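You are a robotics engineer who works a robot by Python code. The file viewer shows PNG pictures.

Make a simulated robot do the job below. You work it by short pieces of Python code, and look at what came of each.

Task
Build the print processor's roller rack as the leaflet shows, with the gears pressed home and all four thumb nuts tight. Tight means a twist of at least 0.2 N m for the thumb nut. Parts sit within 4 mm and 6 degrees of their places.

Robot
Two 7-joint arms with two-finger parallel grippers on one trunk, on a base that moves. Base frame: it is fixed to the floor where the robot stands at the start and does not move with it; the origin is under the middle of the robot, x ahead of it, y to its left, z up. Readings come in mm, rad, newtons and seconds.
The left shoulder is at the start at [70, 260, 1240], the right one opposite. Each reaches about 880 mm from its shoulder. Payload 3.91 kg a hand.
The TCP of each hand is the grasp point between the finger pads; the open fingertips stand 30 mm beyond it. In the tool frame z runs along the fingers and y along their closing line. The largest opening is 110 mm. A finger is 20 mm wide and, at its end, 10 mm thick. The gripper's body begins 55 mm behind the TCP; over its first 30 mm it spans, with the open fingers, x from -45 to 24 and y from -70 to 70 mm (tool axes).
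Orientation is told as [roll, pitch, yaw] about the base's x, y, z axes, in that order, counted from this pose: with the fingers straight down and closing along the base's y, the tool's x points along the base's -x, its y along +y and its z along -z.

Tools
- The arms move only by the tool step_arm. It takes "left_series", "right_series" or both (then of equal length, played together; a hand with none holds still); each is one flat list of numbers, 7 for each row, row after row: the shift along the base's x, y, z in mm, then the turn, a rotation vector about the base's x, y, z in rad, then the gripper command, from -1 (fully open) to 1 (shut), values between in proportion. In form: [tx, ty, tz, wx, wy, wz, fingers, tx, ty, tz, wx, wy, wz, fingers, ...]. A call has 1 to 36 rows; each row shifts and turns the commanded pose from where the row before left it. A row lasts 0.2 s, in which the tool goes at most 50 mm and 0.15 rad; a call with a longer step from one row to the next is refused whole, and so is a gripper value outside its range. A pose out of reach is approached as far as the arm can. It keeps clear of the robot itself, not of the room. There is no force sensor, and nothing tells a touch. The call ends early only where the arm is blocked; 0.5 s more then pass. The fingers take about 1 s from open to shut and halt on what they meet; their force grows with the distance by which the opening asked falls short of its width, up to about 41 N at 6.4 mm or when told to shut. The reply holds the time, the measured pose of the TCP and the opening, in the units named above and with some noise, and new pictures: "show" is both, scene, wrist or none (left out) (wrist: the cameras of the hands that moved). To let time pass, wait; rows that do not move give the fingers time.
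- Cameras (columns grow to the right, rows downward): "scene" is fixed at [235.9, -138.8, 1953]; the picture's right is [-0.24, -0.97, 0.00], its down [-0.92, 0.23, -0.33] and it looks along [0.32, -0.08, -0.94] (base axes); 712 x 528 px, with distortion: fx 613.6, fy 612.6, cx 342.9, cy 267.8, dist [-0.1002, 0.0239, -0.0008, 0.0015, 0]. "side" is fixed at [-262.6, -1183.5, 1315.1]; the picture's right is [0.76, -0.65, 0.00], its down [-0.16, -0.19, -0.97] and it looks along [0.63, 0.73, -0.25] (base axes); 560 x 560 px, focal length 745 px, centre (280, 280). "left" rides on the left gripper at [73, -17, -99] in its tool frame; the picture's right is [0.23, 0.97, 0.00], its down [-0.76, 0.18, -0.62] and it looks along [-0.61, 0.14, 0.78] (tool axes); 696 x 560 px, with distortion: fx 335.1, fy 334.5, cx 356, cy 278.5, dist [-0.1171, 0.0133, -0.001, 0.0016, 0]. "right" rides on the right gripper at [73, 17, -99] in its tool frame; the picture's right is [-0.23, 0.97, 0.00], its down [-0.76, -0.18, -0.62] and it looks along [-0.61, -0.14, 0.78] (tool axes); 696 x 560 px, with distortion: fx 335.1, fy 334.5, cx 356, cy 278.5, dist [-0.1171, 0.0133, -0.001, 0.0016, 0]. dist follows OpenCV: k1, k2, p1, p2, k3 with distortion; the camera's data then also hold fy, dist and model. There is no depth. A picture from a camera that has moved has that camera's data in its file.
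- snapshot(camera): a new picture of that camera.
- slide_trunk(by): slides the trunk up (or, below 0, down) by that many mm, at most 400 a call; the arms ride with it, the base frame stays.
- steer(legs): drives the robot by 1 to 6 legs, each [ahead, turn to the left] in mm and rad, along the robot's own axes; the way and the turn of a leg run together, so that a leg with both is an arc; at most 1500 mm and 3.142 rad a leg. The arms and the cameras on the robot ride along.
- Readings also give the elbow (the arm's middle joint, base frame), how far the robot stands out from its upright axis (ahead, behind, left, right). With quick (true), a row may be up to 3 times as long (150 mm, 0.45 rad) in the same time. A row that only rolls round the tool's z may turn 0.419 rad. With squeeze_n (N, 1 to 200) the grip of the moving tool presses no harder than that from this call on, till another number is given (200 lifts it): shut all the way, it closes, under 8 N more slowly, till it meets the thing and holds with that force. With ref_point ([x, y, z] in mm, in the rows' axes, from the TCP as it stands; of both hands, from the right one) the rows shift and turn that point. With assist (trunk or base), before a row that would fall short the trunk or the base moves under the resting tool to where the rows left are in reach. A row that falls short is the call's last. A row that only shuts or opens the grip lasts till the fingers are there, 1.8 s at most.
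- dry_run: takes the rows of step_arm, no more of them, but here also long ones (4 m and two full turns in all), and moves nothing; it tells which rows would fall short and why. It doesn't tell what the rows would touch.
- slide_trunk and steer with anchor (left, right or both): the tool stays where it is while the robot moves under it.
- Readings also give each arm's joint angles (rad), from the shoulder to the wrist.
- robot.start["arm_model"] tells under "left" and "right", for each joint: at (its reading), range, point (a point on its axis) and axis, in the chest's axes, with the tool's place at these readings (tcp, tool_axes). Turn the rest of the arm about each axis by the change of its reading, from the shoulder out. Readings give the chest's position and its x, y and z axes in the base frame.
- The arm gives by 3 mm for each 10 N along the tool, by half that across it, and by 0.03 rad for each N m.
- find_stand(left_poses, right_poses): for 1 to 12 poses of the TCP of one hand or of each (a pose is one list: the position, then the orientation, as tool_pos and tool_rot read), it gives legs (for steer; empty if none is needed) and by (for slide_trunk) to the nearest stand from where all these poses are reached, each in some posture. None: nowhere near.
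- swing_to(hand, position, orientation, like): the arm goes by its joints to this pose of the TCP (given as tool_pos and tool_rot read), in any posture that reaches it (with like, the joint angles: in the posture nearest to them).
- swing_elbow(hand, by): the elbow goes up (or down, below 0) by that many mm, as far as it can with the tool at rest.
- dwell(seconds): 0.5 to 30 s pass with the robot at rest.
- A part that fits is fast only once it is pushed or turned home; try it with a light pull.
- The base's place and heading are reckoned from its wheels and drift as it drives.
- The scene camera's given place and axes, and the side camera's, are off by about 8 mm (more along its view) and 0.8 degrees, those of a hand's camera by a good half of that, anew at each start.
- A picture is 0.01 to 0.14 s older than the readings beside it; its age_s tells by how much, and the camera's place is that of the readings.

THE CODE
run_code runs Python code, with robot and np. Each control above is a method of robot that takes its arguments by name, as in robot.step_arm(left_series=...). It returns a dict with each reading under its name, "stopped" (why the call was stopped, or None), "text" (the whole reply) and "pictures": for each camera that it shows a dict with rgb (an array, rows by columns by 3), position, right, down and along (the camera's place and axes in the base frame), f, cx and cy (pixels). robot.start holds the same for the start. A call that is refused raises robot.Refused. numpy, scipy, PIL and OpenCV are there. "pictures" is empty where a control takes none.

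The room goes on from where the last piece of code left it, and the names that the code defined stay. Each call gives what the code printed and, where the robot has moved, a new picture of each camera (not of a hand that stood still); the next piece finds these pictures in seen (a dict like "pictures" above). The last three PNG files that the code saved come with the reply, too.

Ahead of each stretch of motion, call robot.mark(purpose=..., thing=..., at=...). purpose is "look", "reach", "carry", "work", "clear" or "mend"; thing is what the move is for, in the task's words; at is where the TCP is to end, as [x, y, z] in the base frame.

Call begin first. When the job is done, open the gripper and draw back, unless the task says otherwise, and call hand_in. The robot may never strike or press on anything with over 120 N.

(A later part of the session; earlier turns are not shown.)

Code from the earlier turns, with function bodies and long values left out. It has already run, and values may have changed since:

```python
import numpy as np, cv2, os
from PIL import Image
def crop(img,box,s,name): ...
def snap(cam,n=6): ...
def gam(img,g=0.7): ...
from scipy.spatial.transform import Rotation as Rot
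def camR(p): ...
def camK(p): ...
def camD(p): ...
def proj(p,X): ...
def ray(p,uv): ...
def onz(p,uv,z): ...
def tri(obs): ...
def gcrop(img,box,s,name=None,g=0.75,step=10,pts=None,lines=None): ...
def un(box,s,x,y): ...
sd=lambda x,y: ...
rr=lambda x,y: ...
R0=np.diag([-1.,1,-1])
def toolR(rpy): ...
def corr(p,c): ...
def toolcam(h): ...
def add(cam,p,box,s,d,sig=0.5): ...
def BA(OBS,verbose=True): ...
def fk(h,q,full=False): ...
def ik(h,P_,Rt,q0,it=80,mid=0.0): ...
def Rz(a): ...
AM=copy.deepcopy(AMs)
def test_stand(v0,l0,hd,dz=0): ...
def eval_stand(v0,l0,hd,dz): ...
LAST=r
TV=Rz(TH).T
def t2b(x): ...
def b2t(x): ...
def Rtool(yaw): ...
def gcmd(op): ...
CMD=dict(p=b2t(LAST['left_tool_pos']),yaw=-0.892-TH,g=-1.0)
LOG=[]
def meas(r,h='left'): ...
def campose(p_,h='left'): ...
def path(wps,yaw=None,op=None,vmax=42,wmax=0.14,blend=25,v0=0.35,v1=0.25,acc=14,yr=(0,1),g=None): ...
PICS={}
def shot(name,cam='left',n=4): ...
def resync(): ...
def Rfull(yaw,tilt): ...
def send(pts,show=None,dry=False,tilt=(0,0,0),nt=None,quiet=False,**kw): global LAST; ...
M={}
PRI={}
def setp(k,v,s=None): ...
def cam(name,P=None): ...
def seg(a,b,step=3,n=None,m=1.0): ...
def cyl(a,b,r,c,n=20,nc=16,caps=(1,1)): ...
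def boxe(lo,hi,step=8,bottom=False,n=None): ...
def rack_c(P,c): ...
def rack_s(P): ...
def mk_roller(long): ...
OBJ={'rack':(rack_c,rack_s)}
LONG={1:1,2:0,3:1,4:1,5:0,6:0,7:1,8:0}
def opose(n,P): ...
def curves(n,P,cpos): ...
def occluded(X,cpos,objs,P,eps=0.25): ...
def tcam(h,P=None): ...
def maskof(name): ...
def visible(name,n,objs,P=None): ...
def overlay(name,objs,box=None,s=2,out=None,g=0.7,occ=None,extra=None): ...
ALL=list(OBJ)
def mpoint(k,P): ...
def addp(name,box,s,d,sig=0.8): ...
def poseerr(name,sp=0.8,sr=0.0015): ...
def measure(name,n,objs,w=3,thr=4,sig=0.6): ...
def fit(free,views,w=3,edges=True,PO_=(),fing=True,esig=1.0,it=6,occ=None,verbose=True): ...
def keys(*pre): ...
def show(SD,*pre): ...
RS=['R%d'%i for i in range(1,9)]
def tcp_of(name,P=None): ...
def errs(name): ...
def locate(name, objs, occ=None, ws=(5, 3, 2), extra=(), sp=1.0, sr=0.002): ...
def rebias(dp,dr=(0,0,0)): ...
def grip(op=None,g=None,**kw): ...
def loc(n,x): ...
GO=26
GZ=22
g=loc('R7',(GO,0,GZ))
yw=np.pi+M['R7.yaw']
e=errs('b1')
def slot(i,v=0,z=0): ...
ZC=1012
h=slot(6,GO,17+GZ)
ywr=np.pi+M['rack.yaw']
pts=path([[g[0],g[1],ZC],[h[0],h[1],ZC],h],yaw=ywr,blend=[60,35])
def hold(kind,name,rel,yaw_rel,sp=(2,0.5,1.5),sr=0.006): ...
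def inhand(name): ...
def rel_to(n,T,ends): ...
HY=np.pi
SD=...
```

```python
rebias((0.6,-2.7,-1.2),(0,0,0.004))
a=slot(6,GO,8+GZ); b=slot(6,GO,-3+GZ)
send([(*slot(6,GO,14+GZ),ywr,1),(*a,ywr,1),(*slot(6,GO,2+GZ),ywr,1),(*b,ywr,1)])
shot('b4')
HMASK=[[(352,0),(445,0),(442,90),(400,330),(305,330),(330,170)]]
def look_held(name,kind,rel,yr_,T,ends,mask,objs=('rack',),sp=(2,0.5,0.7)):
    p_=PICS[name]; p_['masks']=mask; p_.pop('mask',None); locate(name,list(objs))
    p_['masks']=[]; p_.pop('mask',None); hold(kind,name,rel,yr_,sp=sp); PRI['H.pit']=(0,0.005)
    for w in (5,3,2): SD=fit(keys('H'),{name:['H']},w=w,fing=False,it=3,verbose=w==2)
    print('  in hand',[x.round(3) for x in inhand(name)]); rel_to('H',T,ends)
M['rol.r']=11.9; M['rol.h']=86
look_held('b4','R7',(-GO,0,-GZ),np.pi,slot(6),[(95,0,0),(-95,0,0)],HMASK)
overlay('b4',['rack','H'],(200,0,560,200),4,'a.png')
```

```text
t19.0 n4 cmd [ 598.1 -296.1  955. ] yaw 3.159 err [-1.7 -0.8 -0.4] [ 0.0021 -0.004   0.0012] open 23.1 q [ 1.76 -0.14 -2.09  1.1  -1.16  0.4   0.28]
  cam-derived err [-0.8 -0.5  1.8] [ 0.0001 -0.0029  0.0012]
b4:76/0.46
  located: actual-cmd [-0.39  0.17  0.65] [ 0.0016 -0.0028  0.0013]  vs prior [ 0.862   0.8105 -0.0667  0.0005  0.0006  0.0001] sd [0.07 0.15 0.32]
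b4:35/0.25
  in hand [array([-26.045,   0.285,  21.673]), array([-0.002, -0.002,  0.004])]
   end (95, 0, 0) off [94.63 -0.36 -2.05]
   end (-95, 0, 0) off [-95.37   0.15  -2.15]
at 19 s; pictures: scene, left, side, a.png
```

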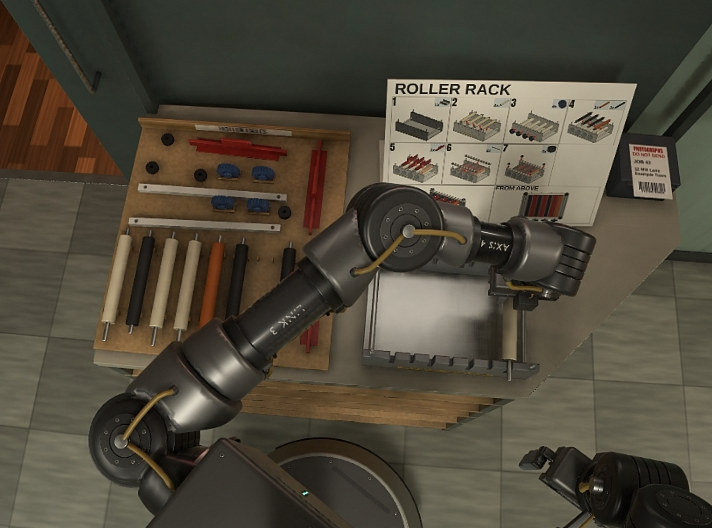

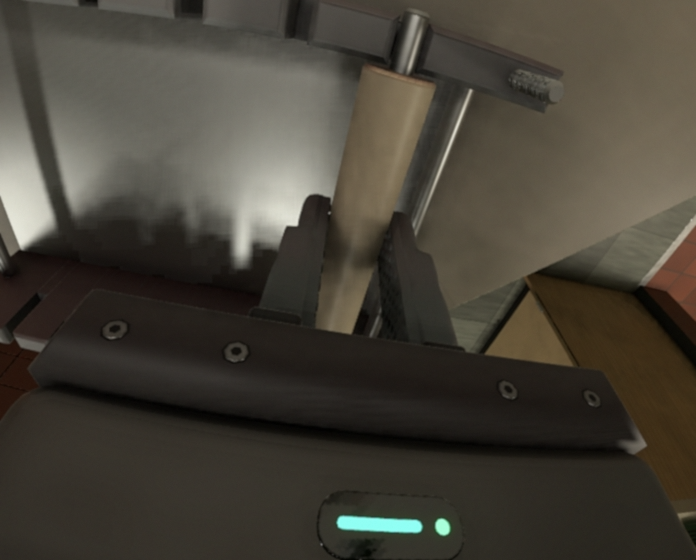

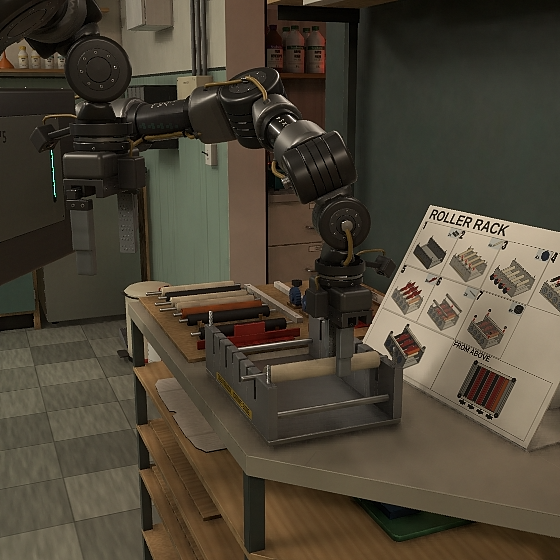

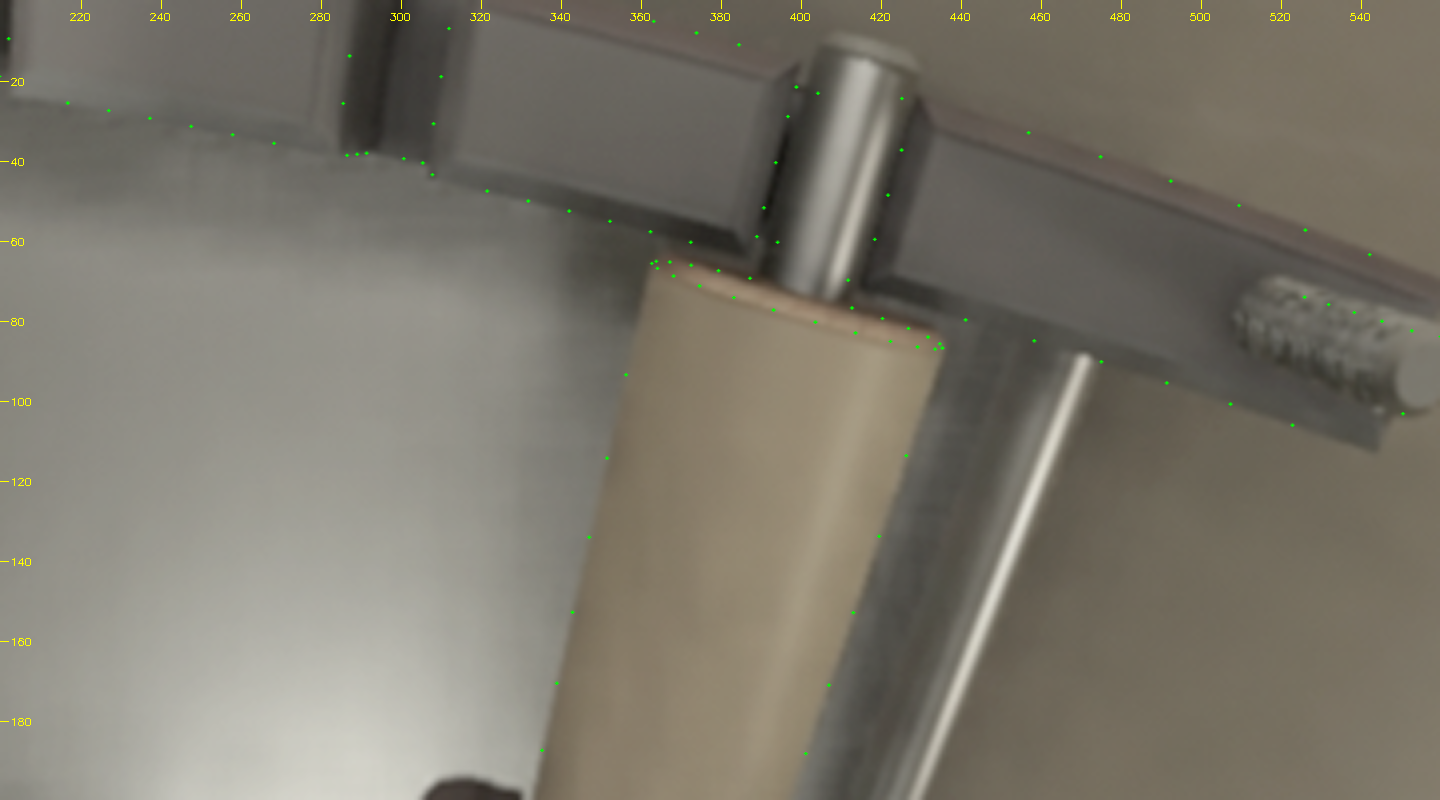

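```python
BIAS=np.array([2.73,0.14,-0.2,0,0,0.0032])
_rebias=rebias
def rebias(dp,dr=(0,0,0)):
    global BIAS
    BIAS=BIAS+np.r_[dp,dr]; _rebias(dp,dr)
def setbias(b): d=np.array(b,float)-BIAS; rebias(d[:3],d[3:])
def raw(name): e=errs(name); return (np.r_[e[0],e[1]]+PICS[name]['bias']).round(4)
_shot=shot
def shot(name,cam='left',n=4):
    p_=_shot(name,cam,n); p_['bias']=BIAS.copy(); return p_
def placed(n,T,yaw=None):
    for k,v in zip('vlz',T): setp(n+'.'+k,v-(M['rol.z'] if k=='z' and n[0]=='R' else 0),1.5)
    setp(n+'.yaw',M['rack.yaw'] if yaw is None else yaw,0.01)
send(path([slot(6,GO,-33.4+GZ)],vmax=16,v0=0.6,v1=0.3))
grip(35)
shot('b5'); placed('R7',slot(6,0,-33))
B_TRAY=[1.6,2.0,0.7,0,0,0.001]; B_RACK=[2.0,0.2,0.2,0,0,0.005]
def reach_roller(n,name,zt=985):
    g=loc(n,(GO,0,GZ)); yw=np.pi+M[n+'.yaw']; c=CMD['p'].copy()
    robot.mark(purpose='reach',thing={1:'cream roller',0:'black roller'}[LONG[int(n[1])]] if n!='R5' else 'orange roller',at=list(t2b(g)))
    setbias(B_TRAY); c=CMD['p'].copy()
    send(path([[c[0],c[1],zt],[g[0]+8,g[1]-120,zt],[g[0],g[1],zt-25],g],yaw=yw,op=36,blend=[30,60,40],yr=(0.1,0.8)))
    shot(name); near=[k for k in RS if abs(M[k+'.l']-g[1])<150 and M[k+'.z']==0]
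    locate(name,near,occ=ALL); print('  raw',raw(name)); return g,yw
g,yw=reach_roller('R4','c1')
Image.fromarray(gam(PICS['b5']['rgb'])[:400]).save('b.png')
overlay('c1',ALL,(0,0,696,400),2,'a.png')
```

```text
t20.0 n3 cmd [ 598.1 -296.1  924.6] yaw 3.159 err [-2.2 -1.   1.1] [ 0.0011 -0.004   0.0022] open 23.1 q [ 1.7  -0.15 -2.11  1.07 -1.13  0.37  0.27]
t20.8 n1 cmd [ 598.1 -296.1  924.6] yaw 3.159 err [-2.2 -1.3  1. ] [ 0.0001 -0.006  -0.0048] open 35.1 q [ 1.7  -0.15 -2.11  1.07 -1.13  0.37  0.26]
  cam-derived err [-2.2 -0.4  1.1] [ 0.0012 -0.0023 -0.0048]
Traceback (most recent call last):
  File "code22", line 26, in <module>
    g,yw=reach_roller('R4','c1')
         ~~~~~~~~~~~~^^^^^^^^^^^
  File "code22", line 23, in reach_roller
    send(path([[c[0],c[1],zt],[g[0]+8,g[1]-120,zt],[g[0],g[1],zt-25],g],yaw=yw,op=36,blend=[30,60,40],yr=(0.1,0.8)))
    ~~~~^^^^^^^^^^^^^^^^^^^^^^^^^^^^^^^^^^^^^^^^^^^^^^^^^^^^^^^^^^^^^^^^^^^^^^^^^^^^^^^^^^^^^^^^^^^^^^^^^^^^^^^^^^^^
  File "code15", line 14, in send
    if 'every row is in reach' not in t: raise RuntimeError(t)
                                         ^^^^^^^^^^^^^^^^^^^^^
RuntimeError: left hand would fall short: row 16 (row 16: joint 3, 5 at its end (1 is at the shoulder); short by 5.0 mm and 0.0 rad; another posture of the arm reaches the last pose; with assist the robot looks for a place from which the rows are in reach)
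at 21 s; pictures: scene, left, side
```

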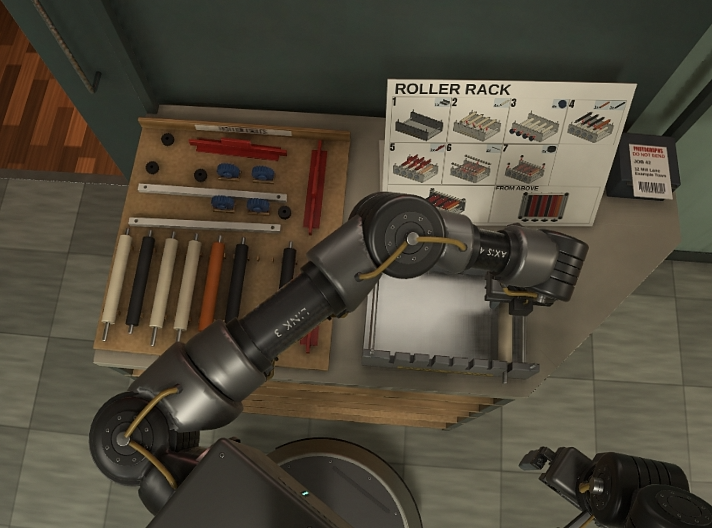

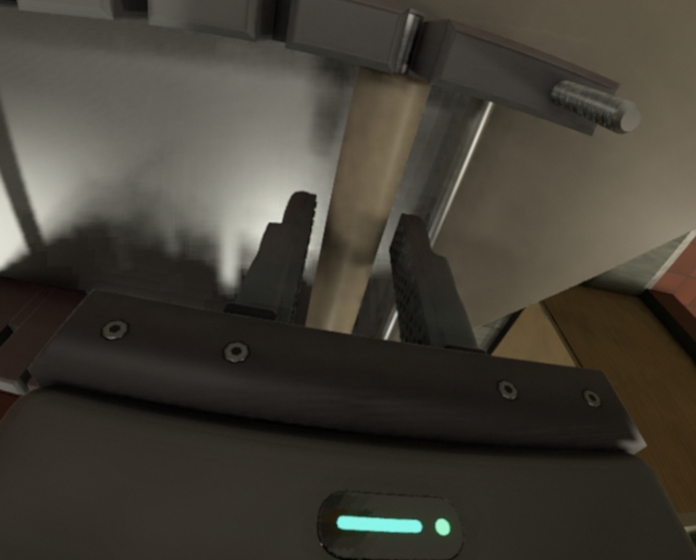

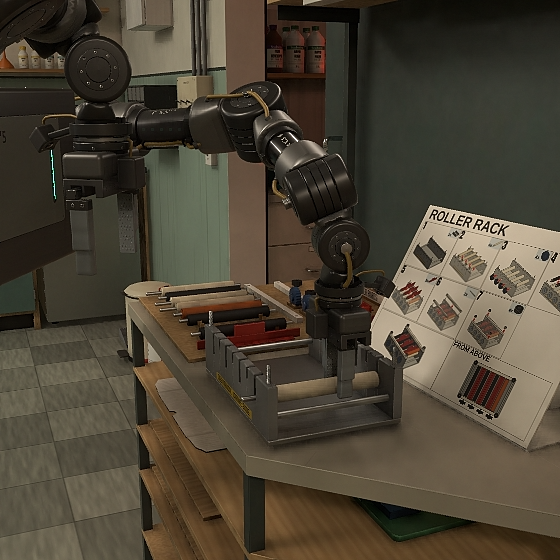

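```python
def tray_path(n,zl,bow):
    g=loc(n,(GO,0,GZ)); c=CMD['p']
    return g,[[c[0],c[1],980],[c[0]+bow*0.3,-40,980],[g[0]+bow,(g[1]+60)/2,zl+10],[g[0],g[1],zl],g]
for n in ['R4','R3','R1','R2','R5','R6']:
    for zl,bow in[(945,0),(945,30),(945,60),(935,60)]:
        g,w=tray_path(n,zl,bow); pts=path(w,yaw=np.pi+M[n+'.yaw'],op=36,blend=[30,80,80,25])
        t=send(pts,dry=True); print(n,zl,bow,len(pts),t[:150])
```

```text
R4 945 0 18 every row is in reach
R4 945 30 18 every row is in reach
R4 945 60 18 every row is in reach
R4 935 60 18 every row is in reach
R3 945 0 19 left hand would fall short: row 16, 17 (row 16: joint 3, 5 at its end (1 is at the shoulder); short by 17.0 mm and 0.0 rad; another posture of the arm
R3 945 30 19 left hand would fall short: row 16, 17 (row 16: joint 3, 5 at its end (1 is at the shoulder); short by 12.0 mm and 0.0 rad; another posture of the arm
R3 945 60 19 left hand would fall short: row 16, 17 (row 16: joint 3, 5 at its end (1 is at the shoulder); short by 8.0 mm and 0.0 rad; another posture of the arm 
R3 935 60 19 left hand would fall short: row 17 (row 17: joint 5 at its end (1 is at the shoulder); short by 32.0 mm and 0.0 rad; another posture of the arm reache
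R1 945 0 21 left hand would fall short: row 16, 17, 18, 19 (row 16: joint 3, 5 at its end (1 is at the shoulder); short by 27.0 mm and 0.0 rad; another posture of
R1 945 30 21 left hand would fall short: row 16, 17, 18, 19 (row 16: joint 3, 5 at its end (1 is at the shoulder); short by 18.0 mm and 0.0 rad; another posture of
R1 945 60 22 left hand would fall short: row 17, 18, 19, 20 (row 17: joint 3, 5 at its end (1 is at the shoulder); short by 18.0 mm and 0.0 rad; another posture of
R1 935 60 21 left hand would fall short: row 17, 18, 19 (row 17: joint 3, 5 at its end (1 is at the shoulder); short by 35.0 mm and 0.0 rad; another posture of the
R2 945 0 20 left hand would fall short: row 16, 17, 18 (row 16: joint 3, 5 at its end (1 is at the shoulder); short by 22.0 mm and 0.0 rad; another posture of the
R2 945 30 20 left hand would fall short: row 16, 17, 18 (row 16: joint 3, 5 at its end (1 is at the shoulder); short by 16.0 mm and 0.0 rad; another posture of the
R2 945 60 20 left hand would fall short: row 16, 17, 18 (row 16: joint 3, 5 at its end (1 is at the shoulder); short by 9.0 mm and 0.0 rad; another posture of the 
R2 935 60 20 left hand would fall short: row 17, 18 (row 17: joint 5 at its end (1 is at the shoulder); short by 35.0 mm and 0.0 rad; another posture of the arm re
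R5 945 0 17 every row is in reach
R5 945 30 17 every row is in reach
R5 945 60 17 every row is in reach
R5 935 60 17 every row is in reach
R6 945 0 16 every row is in reach
R6 945 30 16 every row is in reach
R6 945 60 16 every row is in reach
R6 935 60 16 every row is in reach
at 21 s; pictures: scene, side
```

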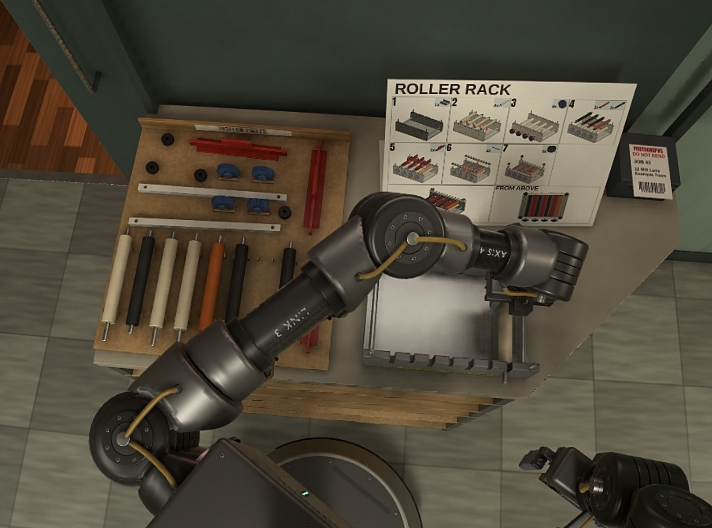

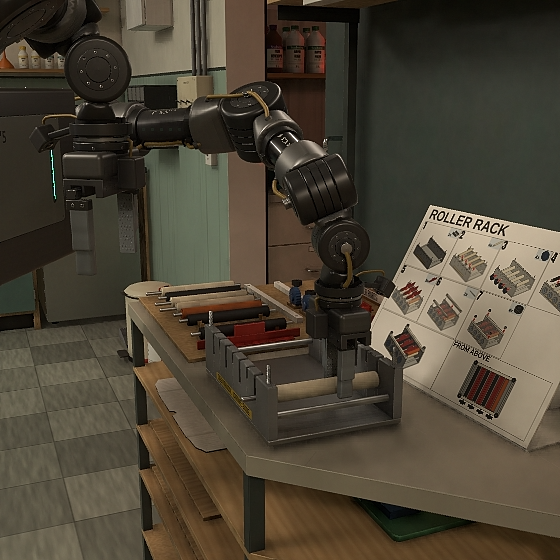

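```python
CH=np.mean([l[1]['chest position'] for l in LOG],0); CA=Rz(-0.8922); print(CH,LAST['trunk travel left (down, up)'])
def to_chest(pt,yaw,dz=0,tilt=(0,0,0)): return CA.T@(t2b(pt)-CH-[0,0,dz]),CA.T@Rfull(yaw,np.array(tilt,float))
qn=np.array(LAST['left_joint angles']); P_,R_=fk('left',qn); print(b2t(CH+CA@P_),CMD['p'])
RG=np.array(AM['left']['range'])
from scipy.optimize import minimize
def margin(pt,yaw,dz=0,tilt=(0,0,0),q0=(1.9,0.9,-2.2,2.0,-1.2,0,0)):
    P_,R_=to_chest(pt,yaw,dz,tilt)
    def ce(x):
        p,R=fk('left',x[:7]); return np.r_[(p-P_)/300,Rot.from_matrix(R_@R.T).as_rotvec()]
    s=minimize(lambda x:-x[7],np.r_[q0,0],jac=lambda x:np.r_[np.zeros(7),-1],method='SLSQP',constraints=[dict(type='eq',fun=ce),dict(type='ineq',fun=lambda x:np.r_[x[:6]-RG[:6,0]-x[7],RG[:6,1]-x[:6]-x[7]])],options=dict(maxiter=40))
    return (s.x[7] if np.abs(ce(s.x)).max()<2e-3 else -9),s.x[:7]
TG=[('R1',(600,427,891)),('R1u',(600,427,940)),('R2u',(602,380,940)),('R3u',(603,334,940)),('R4u',(604,288,940)),('s6',(598,-296,925)),('s6u',(598,-296,1000)),('gl',(435,-100,925)),('glu',(435,-100,1000)),('gr',(440,-298,925)),('g',(818,252,905)),('gd1',(880,244,915)),('n1',(884,394,886)),('n1u',(884,394,930)),('n2',(816,412,886)),('sBR',(668,-331,985)),('sBRu',(668,-331,1005)),('sFR',(478,-334,985)),('sFL',(473,-64,985)),('sFLu',(473,-64,1005))]
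for n,pt in TG: print(n,[round(margin(pt,np.pi,dz)[0],2) for dz in(0,30,60,90,120,150)])
```

```text
[  86.98  -22.56 1237.13] [-744.0, 196.0]
[ 596.71910313 -296.93542545  926.56299945] [ 596.95424332 -294.2796819   925.47904381]
R1 [np.float64(0.52), np.float64(0.57), np.float64(0.62), np.float64(0.68), np.float64(0.74), np.float64(0.81)]
R1u [np.float64(0.46), np.float64(0.5), np.float64(0.54), np.float64(0.59), np.float64(0.64), np.float64(0.7)]
R2u [np.float64(0.37), np.float64(0.41), np.float64(0.45), np.float64(0.5), np.float64(0.56), np.float64(0.62)]
R3u [np.float64(0.3), np.float64(0.33), np.float64(0.38), np.float64(0.43), np.float64(0.49), np.float64(0.56)]
R4u [np.float64(0.24), np.float64(0.12), np.float64(0.25), np.float64(0.36), np.float64(0.45), np.float64(0.51)]
s6 [np.float64(0.27), np.float64(0.26), np.float64(0.25), np.float64(0.23), np.float64(0.2), np.float64(0.14)]
s6u [np.float64(0.28), np.float64(0.28), np.float64(0.27), np.float64(0.27), np.float64(0.26), np.float64(0.24)]
gl [np.float64(0.24), np.float64(0.29), np.float64(0.34), np.float64(0.4), np.float64(0.4), np.float64(0.41)]
glu [np.float64(0.17), np.float64(0.19), np.float64(0.22), np.float64(0.26), np.float64(0.31), np.float64(0.37)]
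gr [np.float64(0.19), np.float64(0.18), np.float64(0.18), np.float64(0.17), np.float64(0.17), np.float64(0.16)]
g [np.float64(0.33), np.float64(0.38), np.float64(0.43), np.float64(0.47), np.float64(0.52), np.float64(0.56)]
gd1 [np.float64(0.32), np.float64(0.36), np.float64(0.4), np.float64(0.43), np.float64(0.46), np.float64(0.38)]
n1 [np.float64(0.19), np.float64(0.16), np.float64(0.11), np.float64(0.03), -9, -9]
n1u [np.float64(0.2), np.float64(0.2), np.float64(0.18), np.float64(0.13), np.float64(0.07), np.float64(-0.03)]
n2 [np.float64(0.34), np.float64(0.41), np.float64(0.47), np.float64(0.53), np.float64(0.58), np.float64(0.59)]
sBR [np.float64(-0.03), np.float64(-0.05), np.float64(-0.1), np.float64(-0.17), np.float64(-0.27), np.float64(-0.41)]
sBRu [np.float64(-0.03), np.float64(-0.03), np.float64(-0.06), np.float64(-0.12), np.float64(-0.2), np.float64(-0.31)]
sFR [np.float64(0.13), np.float64(0.13), np.float64(0.13), np.float64(0.12), np.float64(0.11), np.float64(0.1)]
sFL [np.float64(0.14), np.float64(0.17), np.float64(0.2), np.float64(0.25), np.float64(0.3), np.float64(0.37)]
sFLu [np.float64(0.13), np.float64(0.15), np.float64(0.18), np.float64(0.22), np.float64(0.27), np.float64(0.32)]
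at 21 s; pictures: none, as the robot has not moved
```

```python
def ikfree(P_,R_,q,fix=None):
    q=q.copy()
    for k in range(60):
        p,R,ax,pt=fk('left',q,True); e=np.r_[(P_-p)/300,Rot.from_matrix(R_@R.T).as_rotvec()]; J=np.vstack([np.cross(ax,p-pt).T/300,ax.T])
        if np.linalg.norm(e)<1e-5: break
        n=np.linalg.norm(e); q+=np.linalg.pinv(J,1e-4)@(e*min(1,0.2/n))
    return q,J,pt[3]
def trace(pt,dz,yaw=np.pi,q0=(1.76,1.09,-2.19,2.24,-1.16,-0.2,0.08),N=22,st=0.22):
    P_,R_=to_chest(pt,yaw,dz); out=[]
    for sg in(-1,1):
        q,J,el=ikfree(P_,R_,np.array(q0)); d=None; L=[]
        for k in range(N):
            n=np.linalg.svd(J)[2][-1]
            n=n*(np.sign(n[2])*sg if d is None else np.sign(n@d)); d=n
            L.append((q.copy(),b2t(CH+[0,0,dz]+CA@el))); q,J,el=ikfree(P_,R_,q+st*n)
        out=L[::-1] if sg<0 else out+L[1:]
    return out
for pt,dz in[((600,427,940),0),((603,334,940),0),((603,334,940),80)]:
    print(pt,dz)
    for q,el in trace(pt,dz,N=14,st=0.3): print('  ',q.round(2),el.round(0),round(min((q-RG[:,0])[:6].min(),(RG[:,1]-q)[:6].min()),2))
```

```text
(600, 427, 940) 0
   [ 4.38  2.64 -1.65  1.98 -4.37 -0.17 -0.37] [ 651.  212. 1136.] -2.91
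   [ 4.22  2.62 -1.75  1.95 -4.15 -0.24 -0.38] [ 635.  229. 1093.] -2.69
   [ 4.06  2.59 -1.84  1.93 -3.93 -0.3  -0.41] [ 615.  253. 1058.] -2.47
   [ 3.9   2.54 -1.93  1.91 -3.71 -0.36 -0.45] [ 591.  283. 1031.] -2.24
   [ 3.75  2.48 -2.    1.89 -3.49 -0.41 -0.52] [ 566.  317. 1013.] -2.02
   [ 3.6   2.42 -2.07  1.88 -3.26 -0.43 -0.6 ] [ 539.  353. 1004.] -1.79
   [ 3.44  2.36 -2.12  1.88 -3.03 -0.43 -0.68] [ 512.  388. 1004.] -1.57
   [ 3.28  2.29 -2.16  1.89 -2.81 -0.41 -0.76] [ 486.  423. 1012.] -1.34
   [ 3.11  2.22 -2.19  1.91 -2.59 -0.37 -0.82] [ 462.  456. 1029.] -1.13
   [ 2.92  2.15 -2.19  1.93 -2.38 -0.31 -0.87] [ 441.  486. 1053.] -0.92
   [ 2.72  2.08 -2.18  1.95 -2.19 -0.26 -0.9 ] [ 424.  510. 1083.] -0.72
   [ 2.51  2.01 -2.13  1.97 -2.01 -0.2  -0.91] [ 413.  529. 1116.] -0.54
   [ 2.28  1.96 -2.05  1.98 -1.85 -0.15 -0.91] [ 406.  541. 1149.] -0.38
   [ 2.04  1.92 -1.94  2.   -1.7  -0.11 -0.91] [ 403.  549. 1180.] -0.24
   [ 1.81  1.9  -1.82  2.01 -1.58 -0.08 -0.9 ] [ 403.  552. 1208.] -0.11
   [ 1.57  1.89 -1.69  2.02 -1.46 -0.05 -0.89] [ 405.  553. 1234.] 0.0
   [ 1.33  1.88 -1.55  2.03 -1.35 -0.02 -0.87] [ 408.  551. 1259.] 0.12
   [ 1.09  1.89 -1.41  2.04 -1.24 -0.   -0.86] [ 414.  547. 1283.] 0.23
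   [ 0.85  1.91 -1.28  2.04 -1.12  0.02 -0.84] [ 421.  540. 1308.] 0.35
   [ 0.61  1.94 -1.16  2.05 -0.98  0.04 -0.82] [ 431.  529. 1334.] 0.46
   [ 0.38  1.99 -1.07  2.06 -0.83  0.07 -0.8 ] [ 445.  514. 1361.] 0.45
   [ 0.16  2.04 -1.    2.07 -0.66  0.09 -0.77] [ 463.  493. 1387.] 0.45
   [-0.05  2.11 -0.96  2.07 -0.47  0.1  -0.73] [ 486.  465. 1410.] 0.44
   [-0.25  2.19 -0.95  2.08 -0.26  0.11 -0.69] [ 512.  432. 1426.] 0.37
   [-0.43  2.27 -0.97  2.08 -0.05  0.12 -0.65] [ 540.  395. 1434.] 0.29
   [-0.61  2.35 -1.01  2.08  0.18  0.12 -0.61] [ 569.  356. 1430.] 0.22
   [-0.78  2.42 -1.06  2.07  0.4   0.11 -0.57] [ 596.  317. 1416.] 0.14
(603, 334, 940) 0
   [ 4.22  2.85 -1.87  2.19 -4.09 -0.15 -0.33] [ 627.  143. 1077.] -2.62
   [ 4.07  2.8  -1.99  2.18 -3.87 -0.17 -0.34] [ 610.  173. 1040.] -2.4
   [ 3.93  2.73 -2.1   2.17 -3.64 -0.19 -0.36] [ 591.  211. 1012.] -2.17
   [ 3.79  2.65 -2.21  2.16 -3.41 -0.21 -0.38] [570. 254. 994.] -1.95
   [ 3.66  2.55 -2.31  2.16 -3.18 -0.21 -0.41] [549. 300. 986.] -1.72
   [ 3.53  2.45 -2.4   2.16 -2.95 -0.21 -0.44] [529. 346. 989.] -1.49
   [ 3.4   2.33 -2.48  2.17 -2.73 -0.2  -0.47] [ 510.  391. 1004.] -1.26
   [ 3.26  2.21 -2.54  2.17 -2.5  -0.18 -0.49] [ 493.  433. 1029.] -1.03
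   [ 3.11  2.09 -2.58  2.18 -2.28 -0.16 -0.51] [ 480.  468. 1063.] -0.81
   [ 2.94  1.97 -2.59  2.19 -2.07 -0.14 -0.52] [ 472.  494. 1102.] -0.6
   [ 2.75  1.87 -2.54  2.2  -1.88 -0.12 -0.52] [ 468.  511. 1140.] -0.42
   [ 2.53  1.8  -2.44  2.2  -1.74 -0.1  -0.52] [ 467.  519. 1171.] -0.28
   [ 2.3   1.75 -2.28  2.2  -1.65 -0.09 -0.51] [ 467.  523. 1193.] -0.18
   [ 2.07  1.72 -2.11  2.21 -1.58 -0.09 -0.51] [ 468.  524. 1209.] -0.11
   [ 1.84  1.71 -1.92  2.21 -1.52 -0.08 -0.51] [ 469.  524. 1221.] -0.06
   [ 1.61  1.7  -1.73  2.21 -1.48 -0.08 -0.51] [ 470.  524. 1232.] -0.01
   [ 1.38  1.7  -1.54  2.21 -1.43 -0.07 -0.51] [ 471.  524. 1241.] 0.03
   [ 1.16  1.7  -1.35  2.21 -1.39 -0.07 -0.51] [ 472.  523. 1251.] 0.08
   [ 0.93  1.71 -1.16  2.21 -1.34 -0.07 -0.5 ] [ 474.  521. 1262.] 0.12
   [ 0.7   1.73 -0.98  2.21 -1.28 -0.06 -0.5 ] [ 476.  518. 1275.] 0.18
   [ 0.47  1.76 -0.81  2.22 -1.2  -0.06 -0.5 ] [ 480.  514. 1292.] 0.26
   [ 0.24  1.82 -0.67  2.22 -1.09 -0.05 -0.49] [ 486.  505. 1315.] 0.29
   [ 0.03  1.9  -0.58  2.22 -0.94 -0.04 -0.48] [ 496.  489. 1346.] 0.29
   [-0.15  2.02 -0.56  2.23 -0.74 -0.03 -0.47] [ 511.  463. 1379.] 0.29
   [-0.32  2.14 -0.58  2.23 -0.53 -0.02 -0.46] [ 529.  428. 1409.] 0.29
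   [-0.46  2.26 -0.63  2.23 -0.3  -0.02 -0.44] [ 550.  386. 1429.] 0.28
   [-0.6   2.38 -0.7   2.23 -0.08 -0.01 -0.43] [ 572.  339. 1439.] 0.18
(603, 334, 940) 80
   [ 3.75  2.82 -2.03  1.98 -3.62 -0.55 -0.27] [ 541.  206. 1037.] -2.15
   [ 3.62  2.75 -2.15  1.97 -3.39 -0.58 -0.34] [ 521.  244. 1024.] -1.93
   [ 3.51  2.67 -2.25  1.96 -3.16 -0.59 -0.41] [ 502.  285. 1019.] -1.69
   [ 3.39  2.59 -2.34  1.96 -2.93 -0.59 -0.49] [ 484.  326. 1023.] -1.46
   [ 3.28  2.49 -2.43  1.98 -2.7  -0.56 -0.56] [ 468.  368. 1035.] -1.23
   [ 3.16  2.38 -2.52  1.99 -2.47 -0.51 -0.61] [ 456.  408. 1055.] -1.0
   [ 3.05  2.27 -2.6   2.01 -2.24 -0.46 -0.65] [ 448.  445. 1085.] -0.77
   [ 2.93  2.14 -2.68  2.03 -2.01 -0.41 -0.66] [ 445.  476. 1122.] -0.55
   [ 2.8   2.01 -2.74  2.05 -1.79 -0.35 -0.66] [ 448.  500. 1165.] -0.33
   [ 2.65  1.88 -2.77  2.06 -1.58 -0.31 -0.65] [ 457.  514. 1211.] -0.21
   [ 2.48  1.77 -2.74  2.08 -1.41 -0.27 -0.64] [ 468.  519. 1249.] -0.17
   [ 2.26  1.7  -2.62  2.08 -1.29 -0.25 -0.62] [ 477.  518. 1275.] -0.06
   [ 2.03  1.66 -2.45  2.09 -1.23 -0.24 -0.62] [ 482.  516. 1289.] 0.12
   [ 1.81  1.65 -2.25  2.09 -1.19 -0.23 -0.61] [ 486.  514. 1297.] 0.28
   [ 1.59  1.63 -2.05  2.09 -1.16 -0.23 -0.61] [ 488.  513. 1303.] 0.31
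   [ 1.37  1.63 -1.85  2.09 -1.14 -0.22 -0.61] [ 490.  512. 1307.] 0.33
   [ 1.15  1.63 -1.65  2.09 -1.12 -0.22 -0.6 ] [ 492.  511. 1311.] 0.35
   [ 0.93  1.63 -1.44  2.09 -1.1  -0.22 -0.6 ] [ 494.  510. 1315.] 0.36
   [ 0.71  1.63 -1.24  2.1  -1.08 -0.21 -0.6 ] [ 495.  509. 1319.] 0.38
   [ 0.49  1.64 -1.04  2.1  -1.06 -0.21 -0.59] [ 498.  507. 1323.] 0.41
   [ 0.27  1.65 -0.84  2.1  -1.03 -0.21 -0.59] [ 501.  505. 1329.] 0.42
   [ 0.04  1.67 -0.65  2.1  -0.99 -0.2  -0.58] [ 505.  502. 1337.] 0.41
   [-0.19  1.71 -0.48  2.1  -0.91 -0.19 -0.57] [ 513.  494. 1351.] 0.41
   [-0.39  1.8  -0.38  2.11 -0.78 -0.18 -0.55] [ 527.  479. 1374.] 0.41
   [-0.56  1.92 -0.37  2.11 -0.59 -0.16 -0.52] [ 549.  453. 1401.] 0.4
   [-0.7   2.05 -0.41  2.12 -0.38 -0.15 -0.49] [ 574.  415. 1425.] 0.4
   [-0.82  2.19 -0.48  2.12 -0.16 -0.14 -0.45] [ 598.  371. 1438.] 0.33
at 21 s; pictures: none, as the robot has not moved
```

```python
robot.mark(purpose='clear',thing='cream roller',at=list(t2b(CMD['p']+[0,0,80])))
z0=LAST['trunk travel left (down, up)'][1]
r=robot.slide_trunk(by=80); LAST=r; print(r['text'])
CMD['p'][2]+=z0-r['trunk travel left (down, up)'][1]
shot('b6'); locate('b6',['rack'],occ=ALL); print(raw('b6'))
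for n in ['R4','R3','R1','R2']:
    g=loc(n,(GO,0,GZ)); pts=path([[g[0]+15,g[1]-130,980],[g[0],g[1],950],g],yaw=np.pi+M[n+'.yaw'],op=36,blend=[80,30])
    print(n,len(pts),send(pts,dry=True)[:150])
overlay('b6',ALL,(0,0,696,400),2,'a.png')
```

```text
clock: 22.4
left_tool_pos: [464.5, -479.5, 1005.4]
left_tool_rot: [0.0, 0.005, 2.816]
left_opening: 35.1
left_joint angles: [1.709, -0.148, -2.115, 1.073, -1.126, 0.377, 0.267]
left_elbow: [500.4, -257.2, 1350.3]
right_tool_pos: [154.2, -404.3, 1226.5]
right_tool_rot: [0.001, 0.001, -0.892]
right_opening: 110.0
right_joint angles: [2.087, 0.55, -1.405, 2.494, -1.452, 0.606, -2.693]
right_elbow: [-23.0, -575.2, 1486.2]
trunk travel left (down, up): [-824.0, 116.0]
robot x, y, heading: [87.3, -21.2, -0.893]
stands out: [669.0, 284.0, 324.0, 502.0]
chest position: [87.0, -23.7, 1314.9]
chest axes: [[0.6279, -0.7783, -0.0007], [0.7783, 0.6279, 0.0003], [0.0002, -0.0007, 1.0]]
  cam-derived err [ 0.4 -3.3 -0.4] [ 0.0026 -0.0044 -0.0018]
b6:149/0.32
  located: actual-cmd [ 0.41 -3.07 -0.15] [ 0.0008 -0.0044 -0.003 ]  vs prior [-0.0049  0.4216  0.1119 -0.0006  0.0003 -0.0008] sd [0.14 0.17 0.33]
[ 2.0117 -1.0652  0.551   0.0008 -0.0044 -0.002 ]
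R4 17 every row is in reach
R3 18 every row is in reach
R1 20 every row is in reach
R2 19 every row is in reach
at 22 s; pictures: scene, right, left, side, a.png
```

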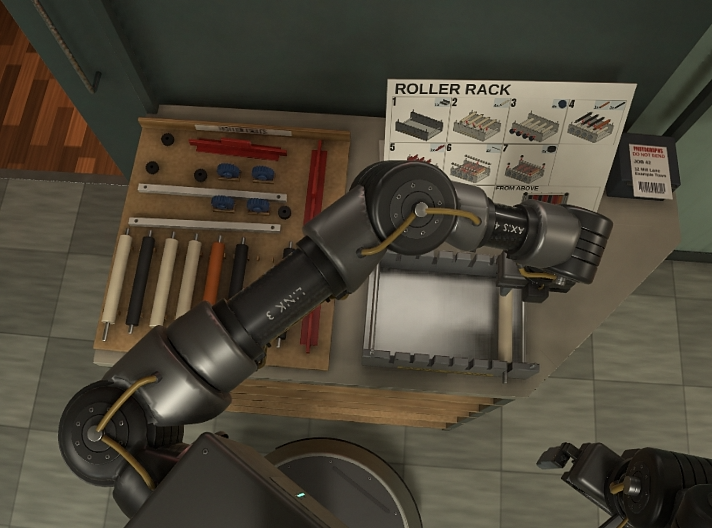

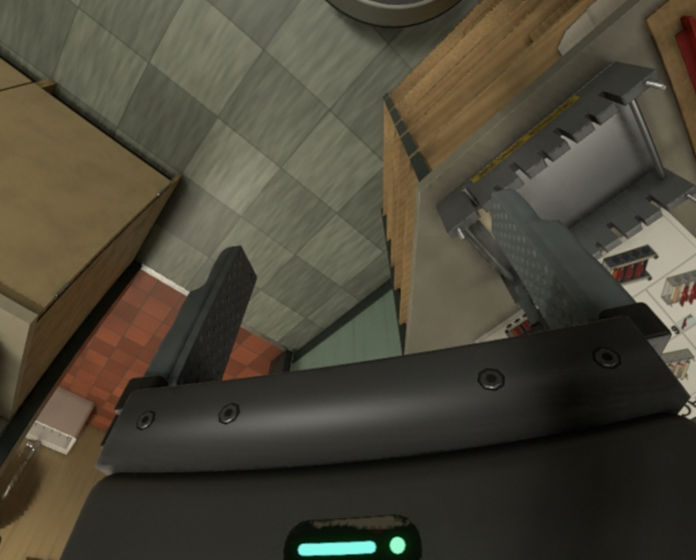

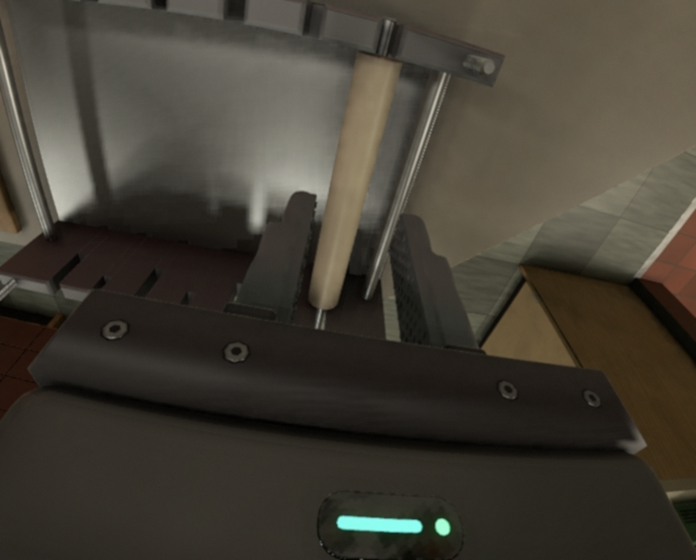

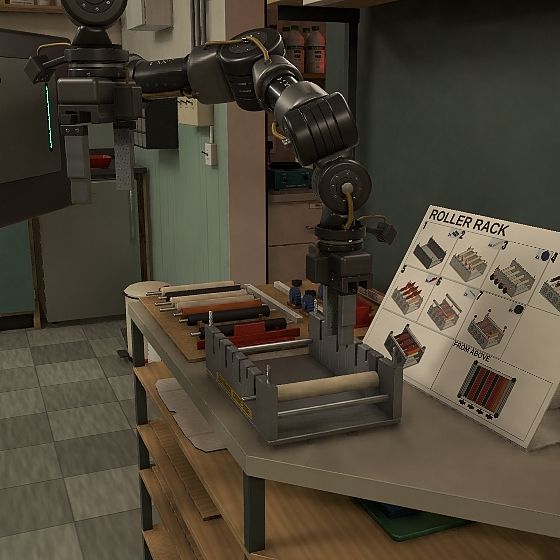

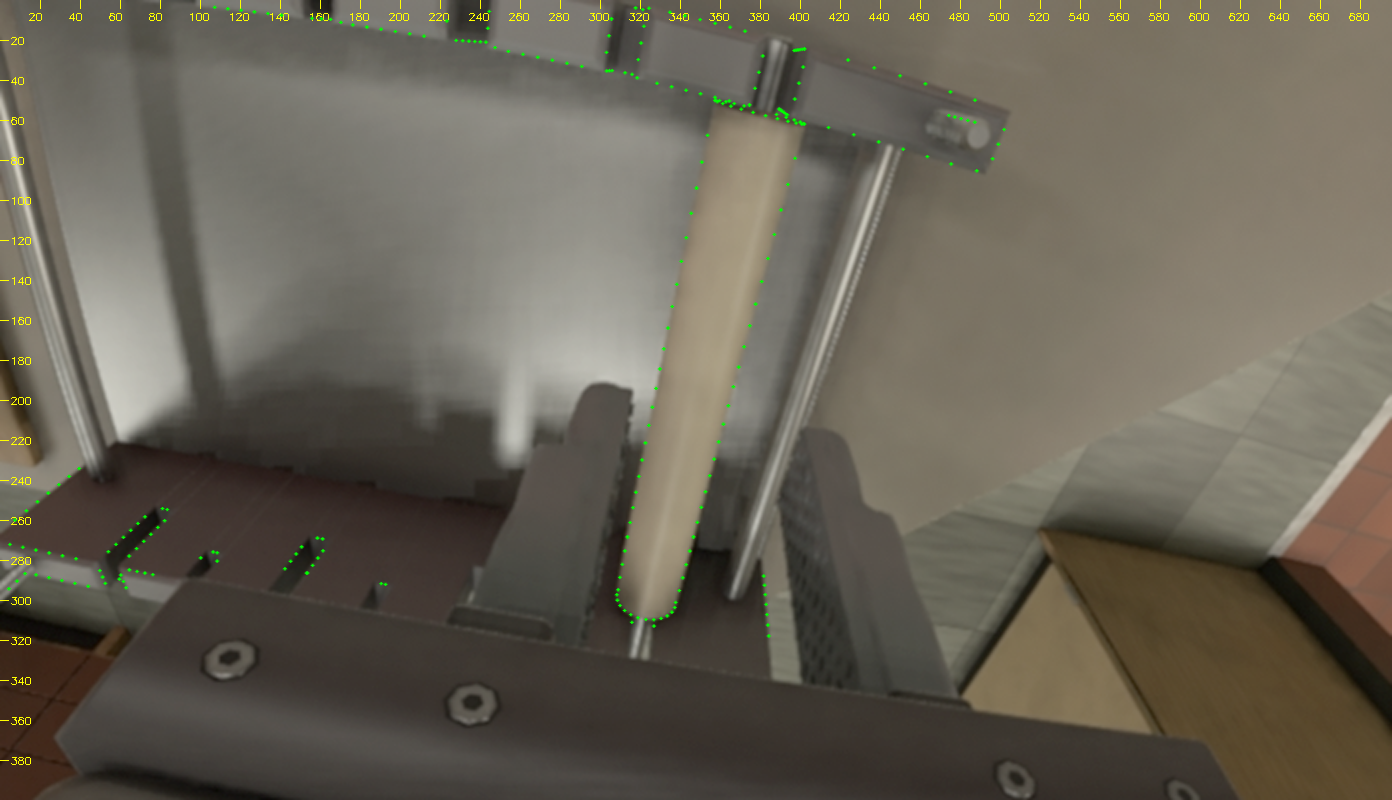

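```python
NAME={'R5':'orange roller',**{'R%d'%i:('cream roller' if LONG[i] else 'black roller') for i in(1,2,3,4,6,7,8)}}
def reach_roller(n,name,zt=985,pre=None):
    g=loc(n,(GO,0,GZ)); yw=np.pi+M[n+'.yaw']
    robot.mark(purpose='reach',thing=NAME[n],at=list(t2b(g)))
    setbias(B_TRAY); c=CMD['p'].copy()
    w=pre if pre is not None else ([[c[0],c[1],zt]] if c[2]<zt-10 else [])
    bl=[30]*len(w)+[80,30]
    send(path(w+[[g[0]+10,g[1]-min(130,(g[1]-c[1])*0.4),zt-5],[g[0],g[1],950],g],yaw=yw,op=36,blend=bl,yr=(0.1,0.8)))
    shot(name); near=[k for k in RS if abs(M[k+'.l']-g[1])<150 and M[k+'.z']==0]
    locate(name,near,occ=ALL,ws=(8,4,2)); print('  raw',raw(name)); return g,yw
def take_roller(n,name,g,yw,si,hname,zh=17):
    e=errs(name); assert np.abs(e[0]).max()<4
    rebias(e[0]*[1,1,0.7],(0,0,e[1][2]*0.5))
    send([(*g,yw,1.0),(*g,yw,1.0)]); assert 21.5<LAST['left_opening']<24.5
    h=slot(si,GO,zh+GZ); robot.mark(purpose='carry',thing=NAME[n],at=list(t2b(slot(si,GO,(-33 if LONG[int(n[1])] else -9)+GZ))))
    setbias(B_RACK); c=CMD['p']
    w=[[c[0],c[1],965],[g[0]+5,min(g[1]-60,60),ZC],[h[0],h[1],ZC],h]
    send(path(w,yaw=np.pi+M['rack.yaw'],blend=[35,80,30])); shot(hname)
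    look_held(hname,n,(-GO,0,-GZ),np.pi,slot(si),[(95,0,0),(-95,0,0)],HMASK); print('  raw',raw(hname))
    overlay(hname,['rack','H'],(100,0,660,330),2.5,'a.png')
g,yw=reach_roller('R4','c1')
take_roller('R4','c1',g,yw,4,'c2')
```

```text
t26.8 n17 cmd [603.5 289.1 891. ] yaw 3.163 err [-0.7 -2.  -2.2] [ 0.002  -0.002  -0.0014] open 34.9 q [ 1.58  1.44 -2.26  2.07 -0.96 -0.3  -0.46]
  cam-derived err [ 0.2 -2.4 -0.2] [ 0.0011 -0.001  -0.0017]
c1:213/0.45
  located: actual-cmd [-0.31 -2.14 -1.21] [ 0.0001 -0.0012 -0.0014]  vs prior [-0.0223  0.0413  0.0203 -0.0015  0.0003  0.0002] sd [0.07 0.07 0.08]
  raw [ 1.2852 -0.1412 -0.5077  0.0001 -0.0012 -0.0004]
t27.3 n2 cmd [603.5 289.1 891. ] yaw 3.163 err [ 0.2 -1.5 -2.3] [ 0.001   0.     -0.0014] open 23.3 q [ 1.58  1.44 -2.25  2.06 -0.96 -0.3  -0.47]
t31.8 n17 cmd [ 596.9 -230.3  975. ] yaw 3.159 err [-0.9 -0.   0.5] [ 0.007  -0.0019 -0.0058] open 23.2 q [ 1.65  0.06 -1.99  1.37 -1.18  0.15  0.32]
  cam-derived err [-0.2  0.2  1.9] [ 0.0042 -0.002  -0.0056]
c2:104/0.26
  located: actual-cmd [-0.48  0.47  1.48] [ 0.0053 -0.0019 -0.0062]  vs prior [ 0.0419  0.3979  0.2619 -0.0003  0.     -0.0005] sd [0.1  0.15 0.3 ]
c2:35/0.26
  in hand [array([-25.835,   0.459,  21.783]), array([-0.005, -0.003,  0.001])]
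   end (95, 0, 0) off [94.73 -0.4  18.56]
   end (-95, 0, 0) off [-95.26   1.    18.71]
  raw [ 1.5186  0.673   1.6751  0.0053 -0.0019 -0.0012]
at 32 s; pictures: scene, left, side, a.png
```

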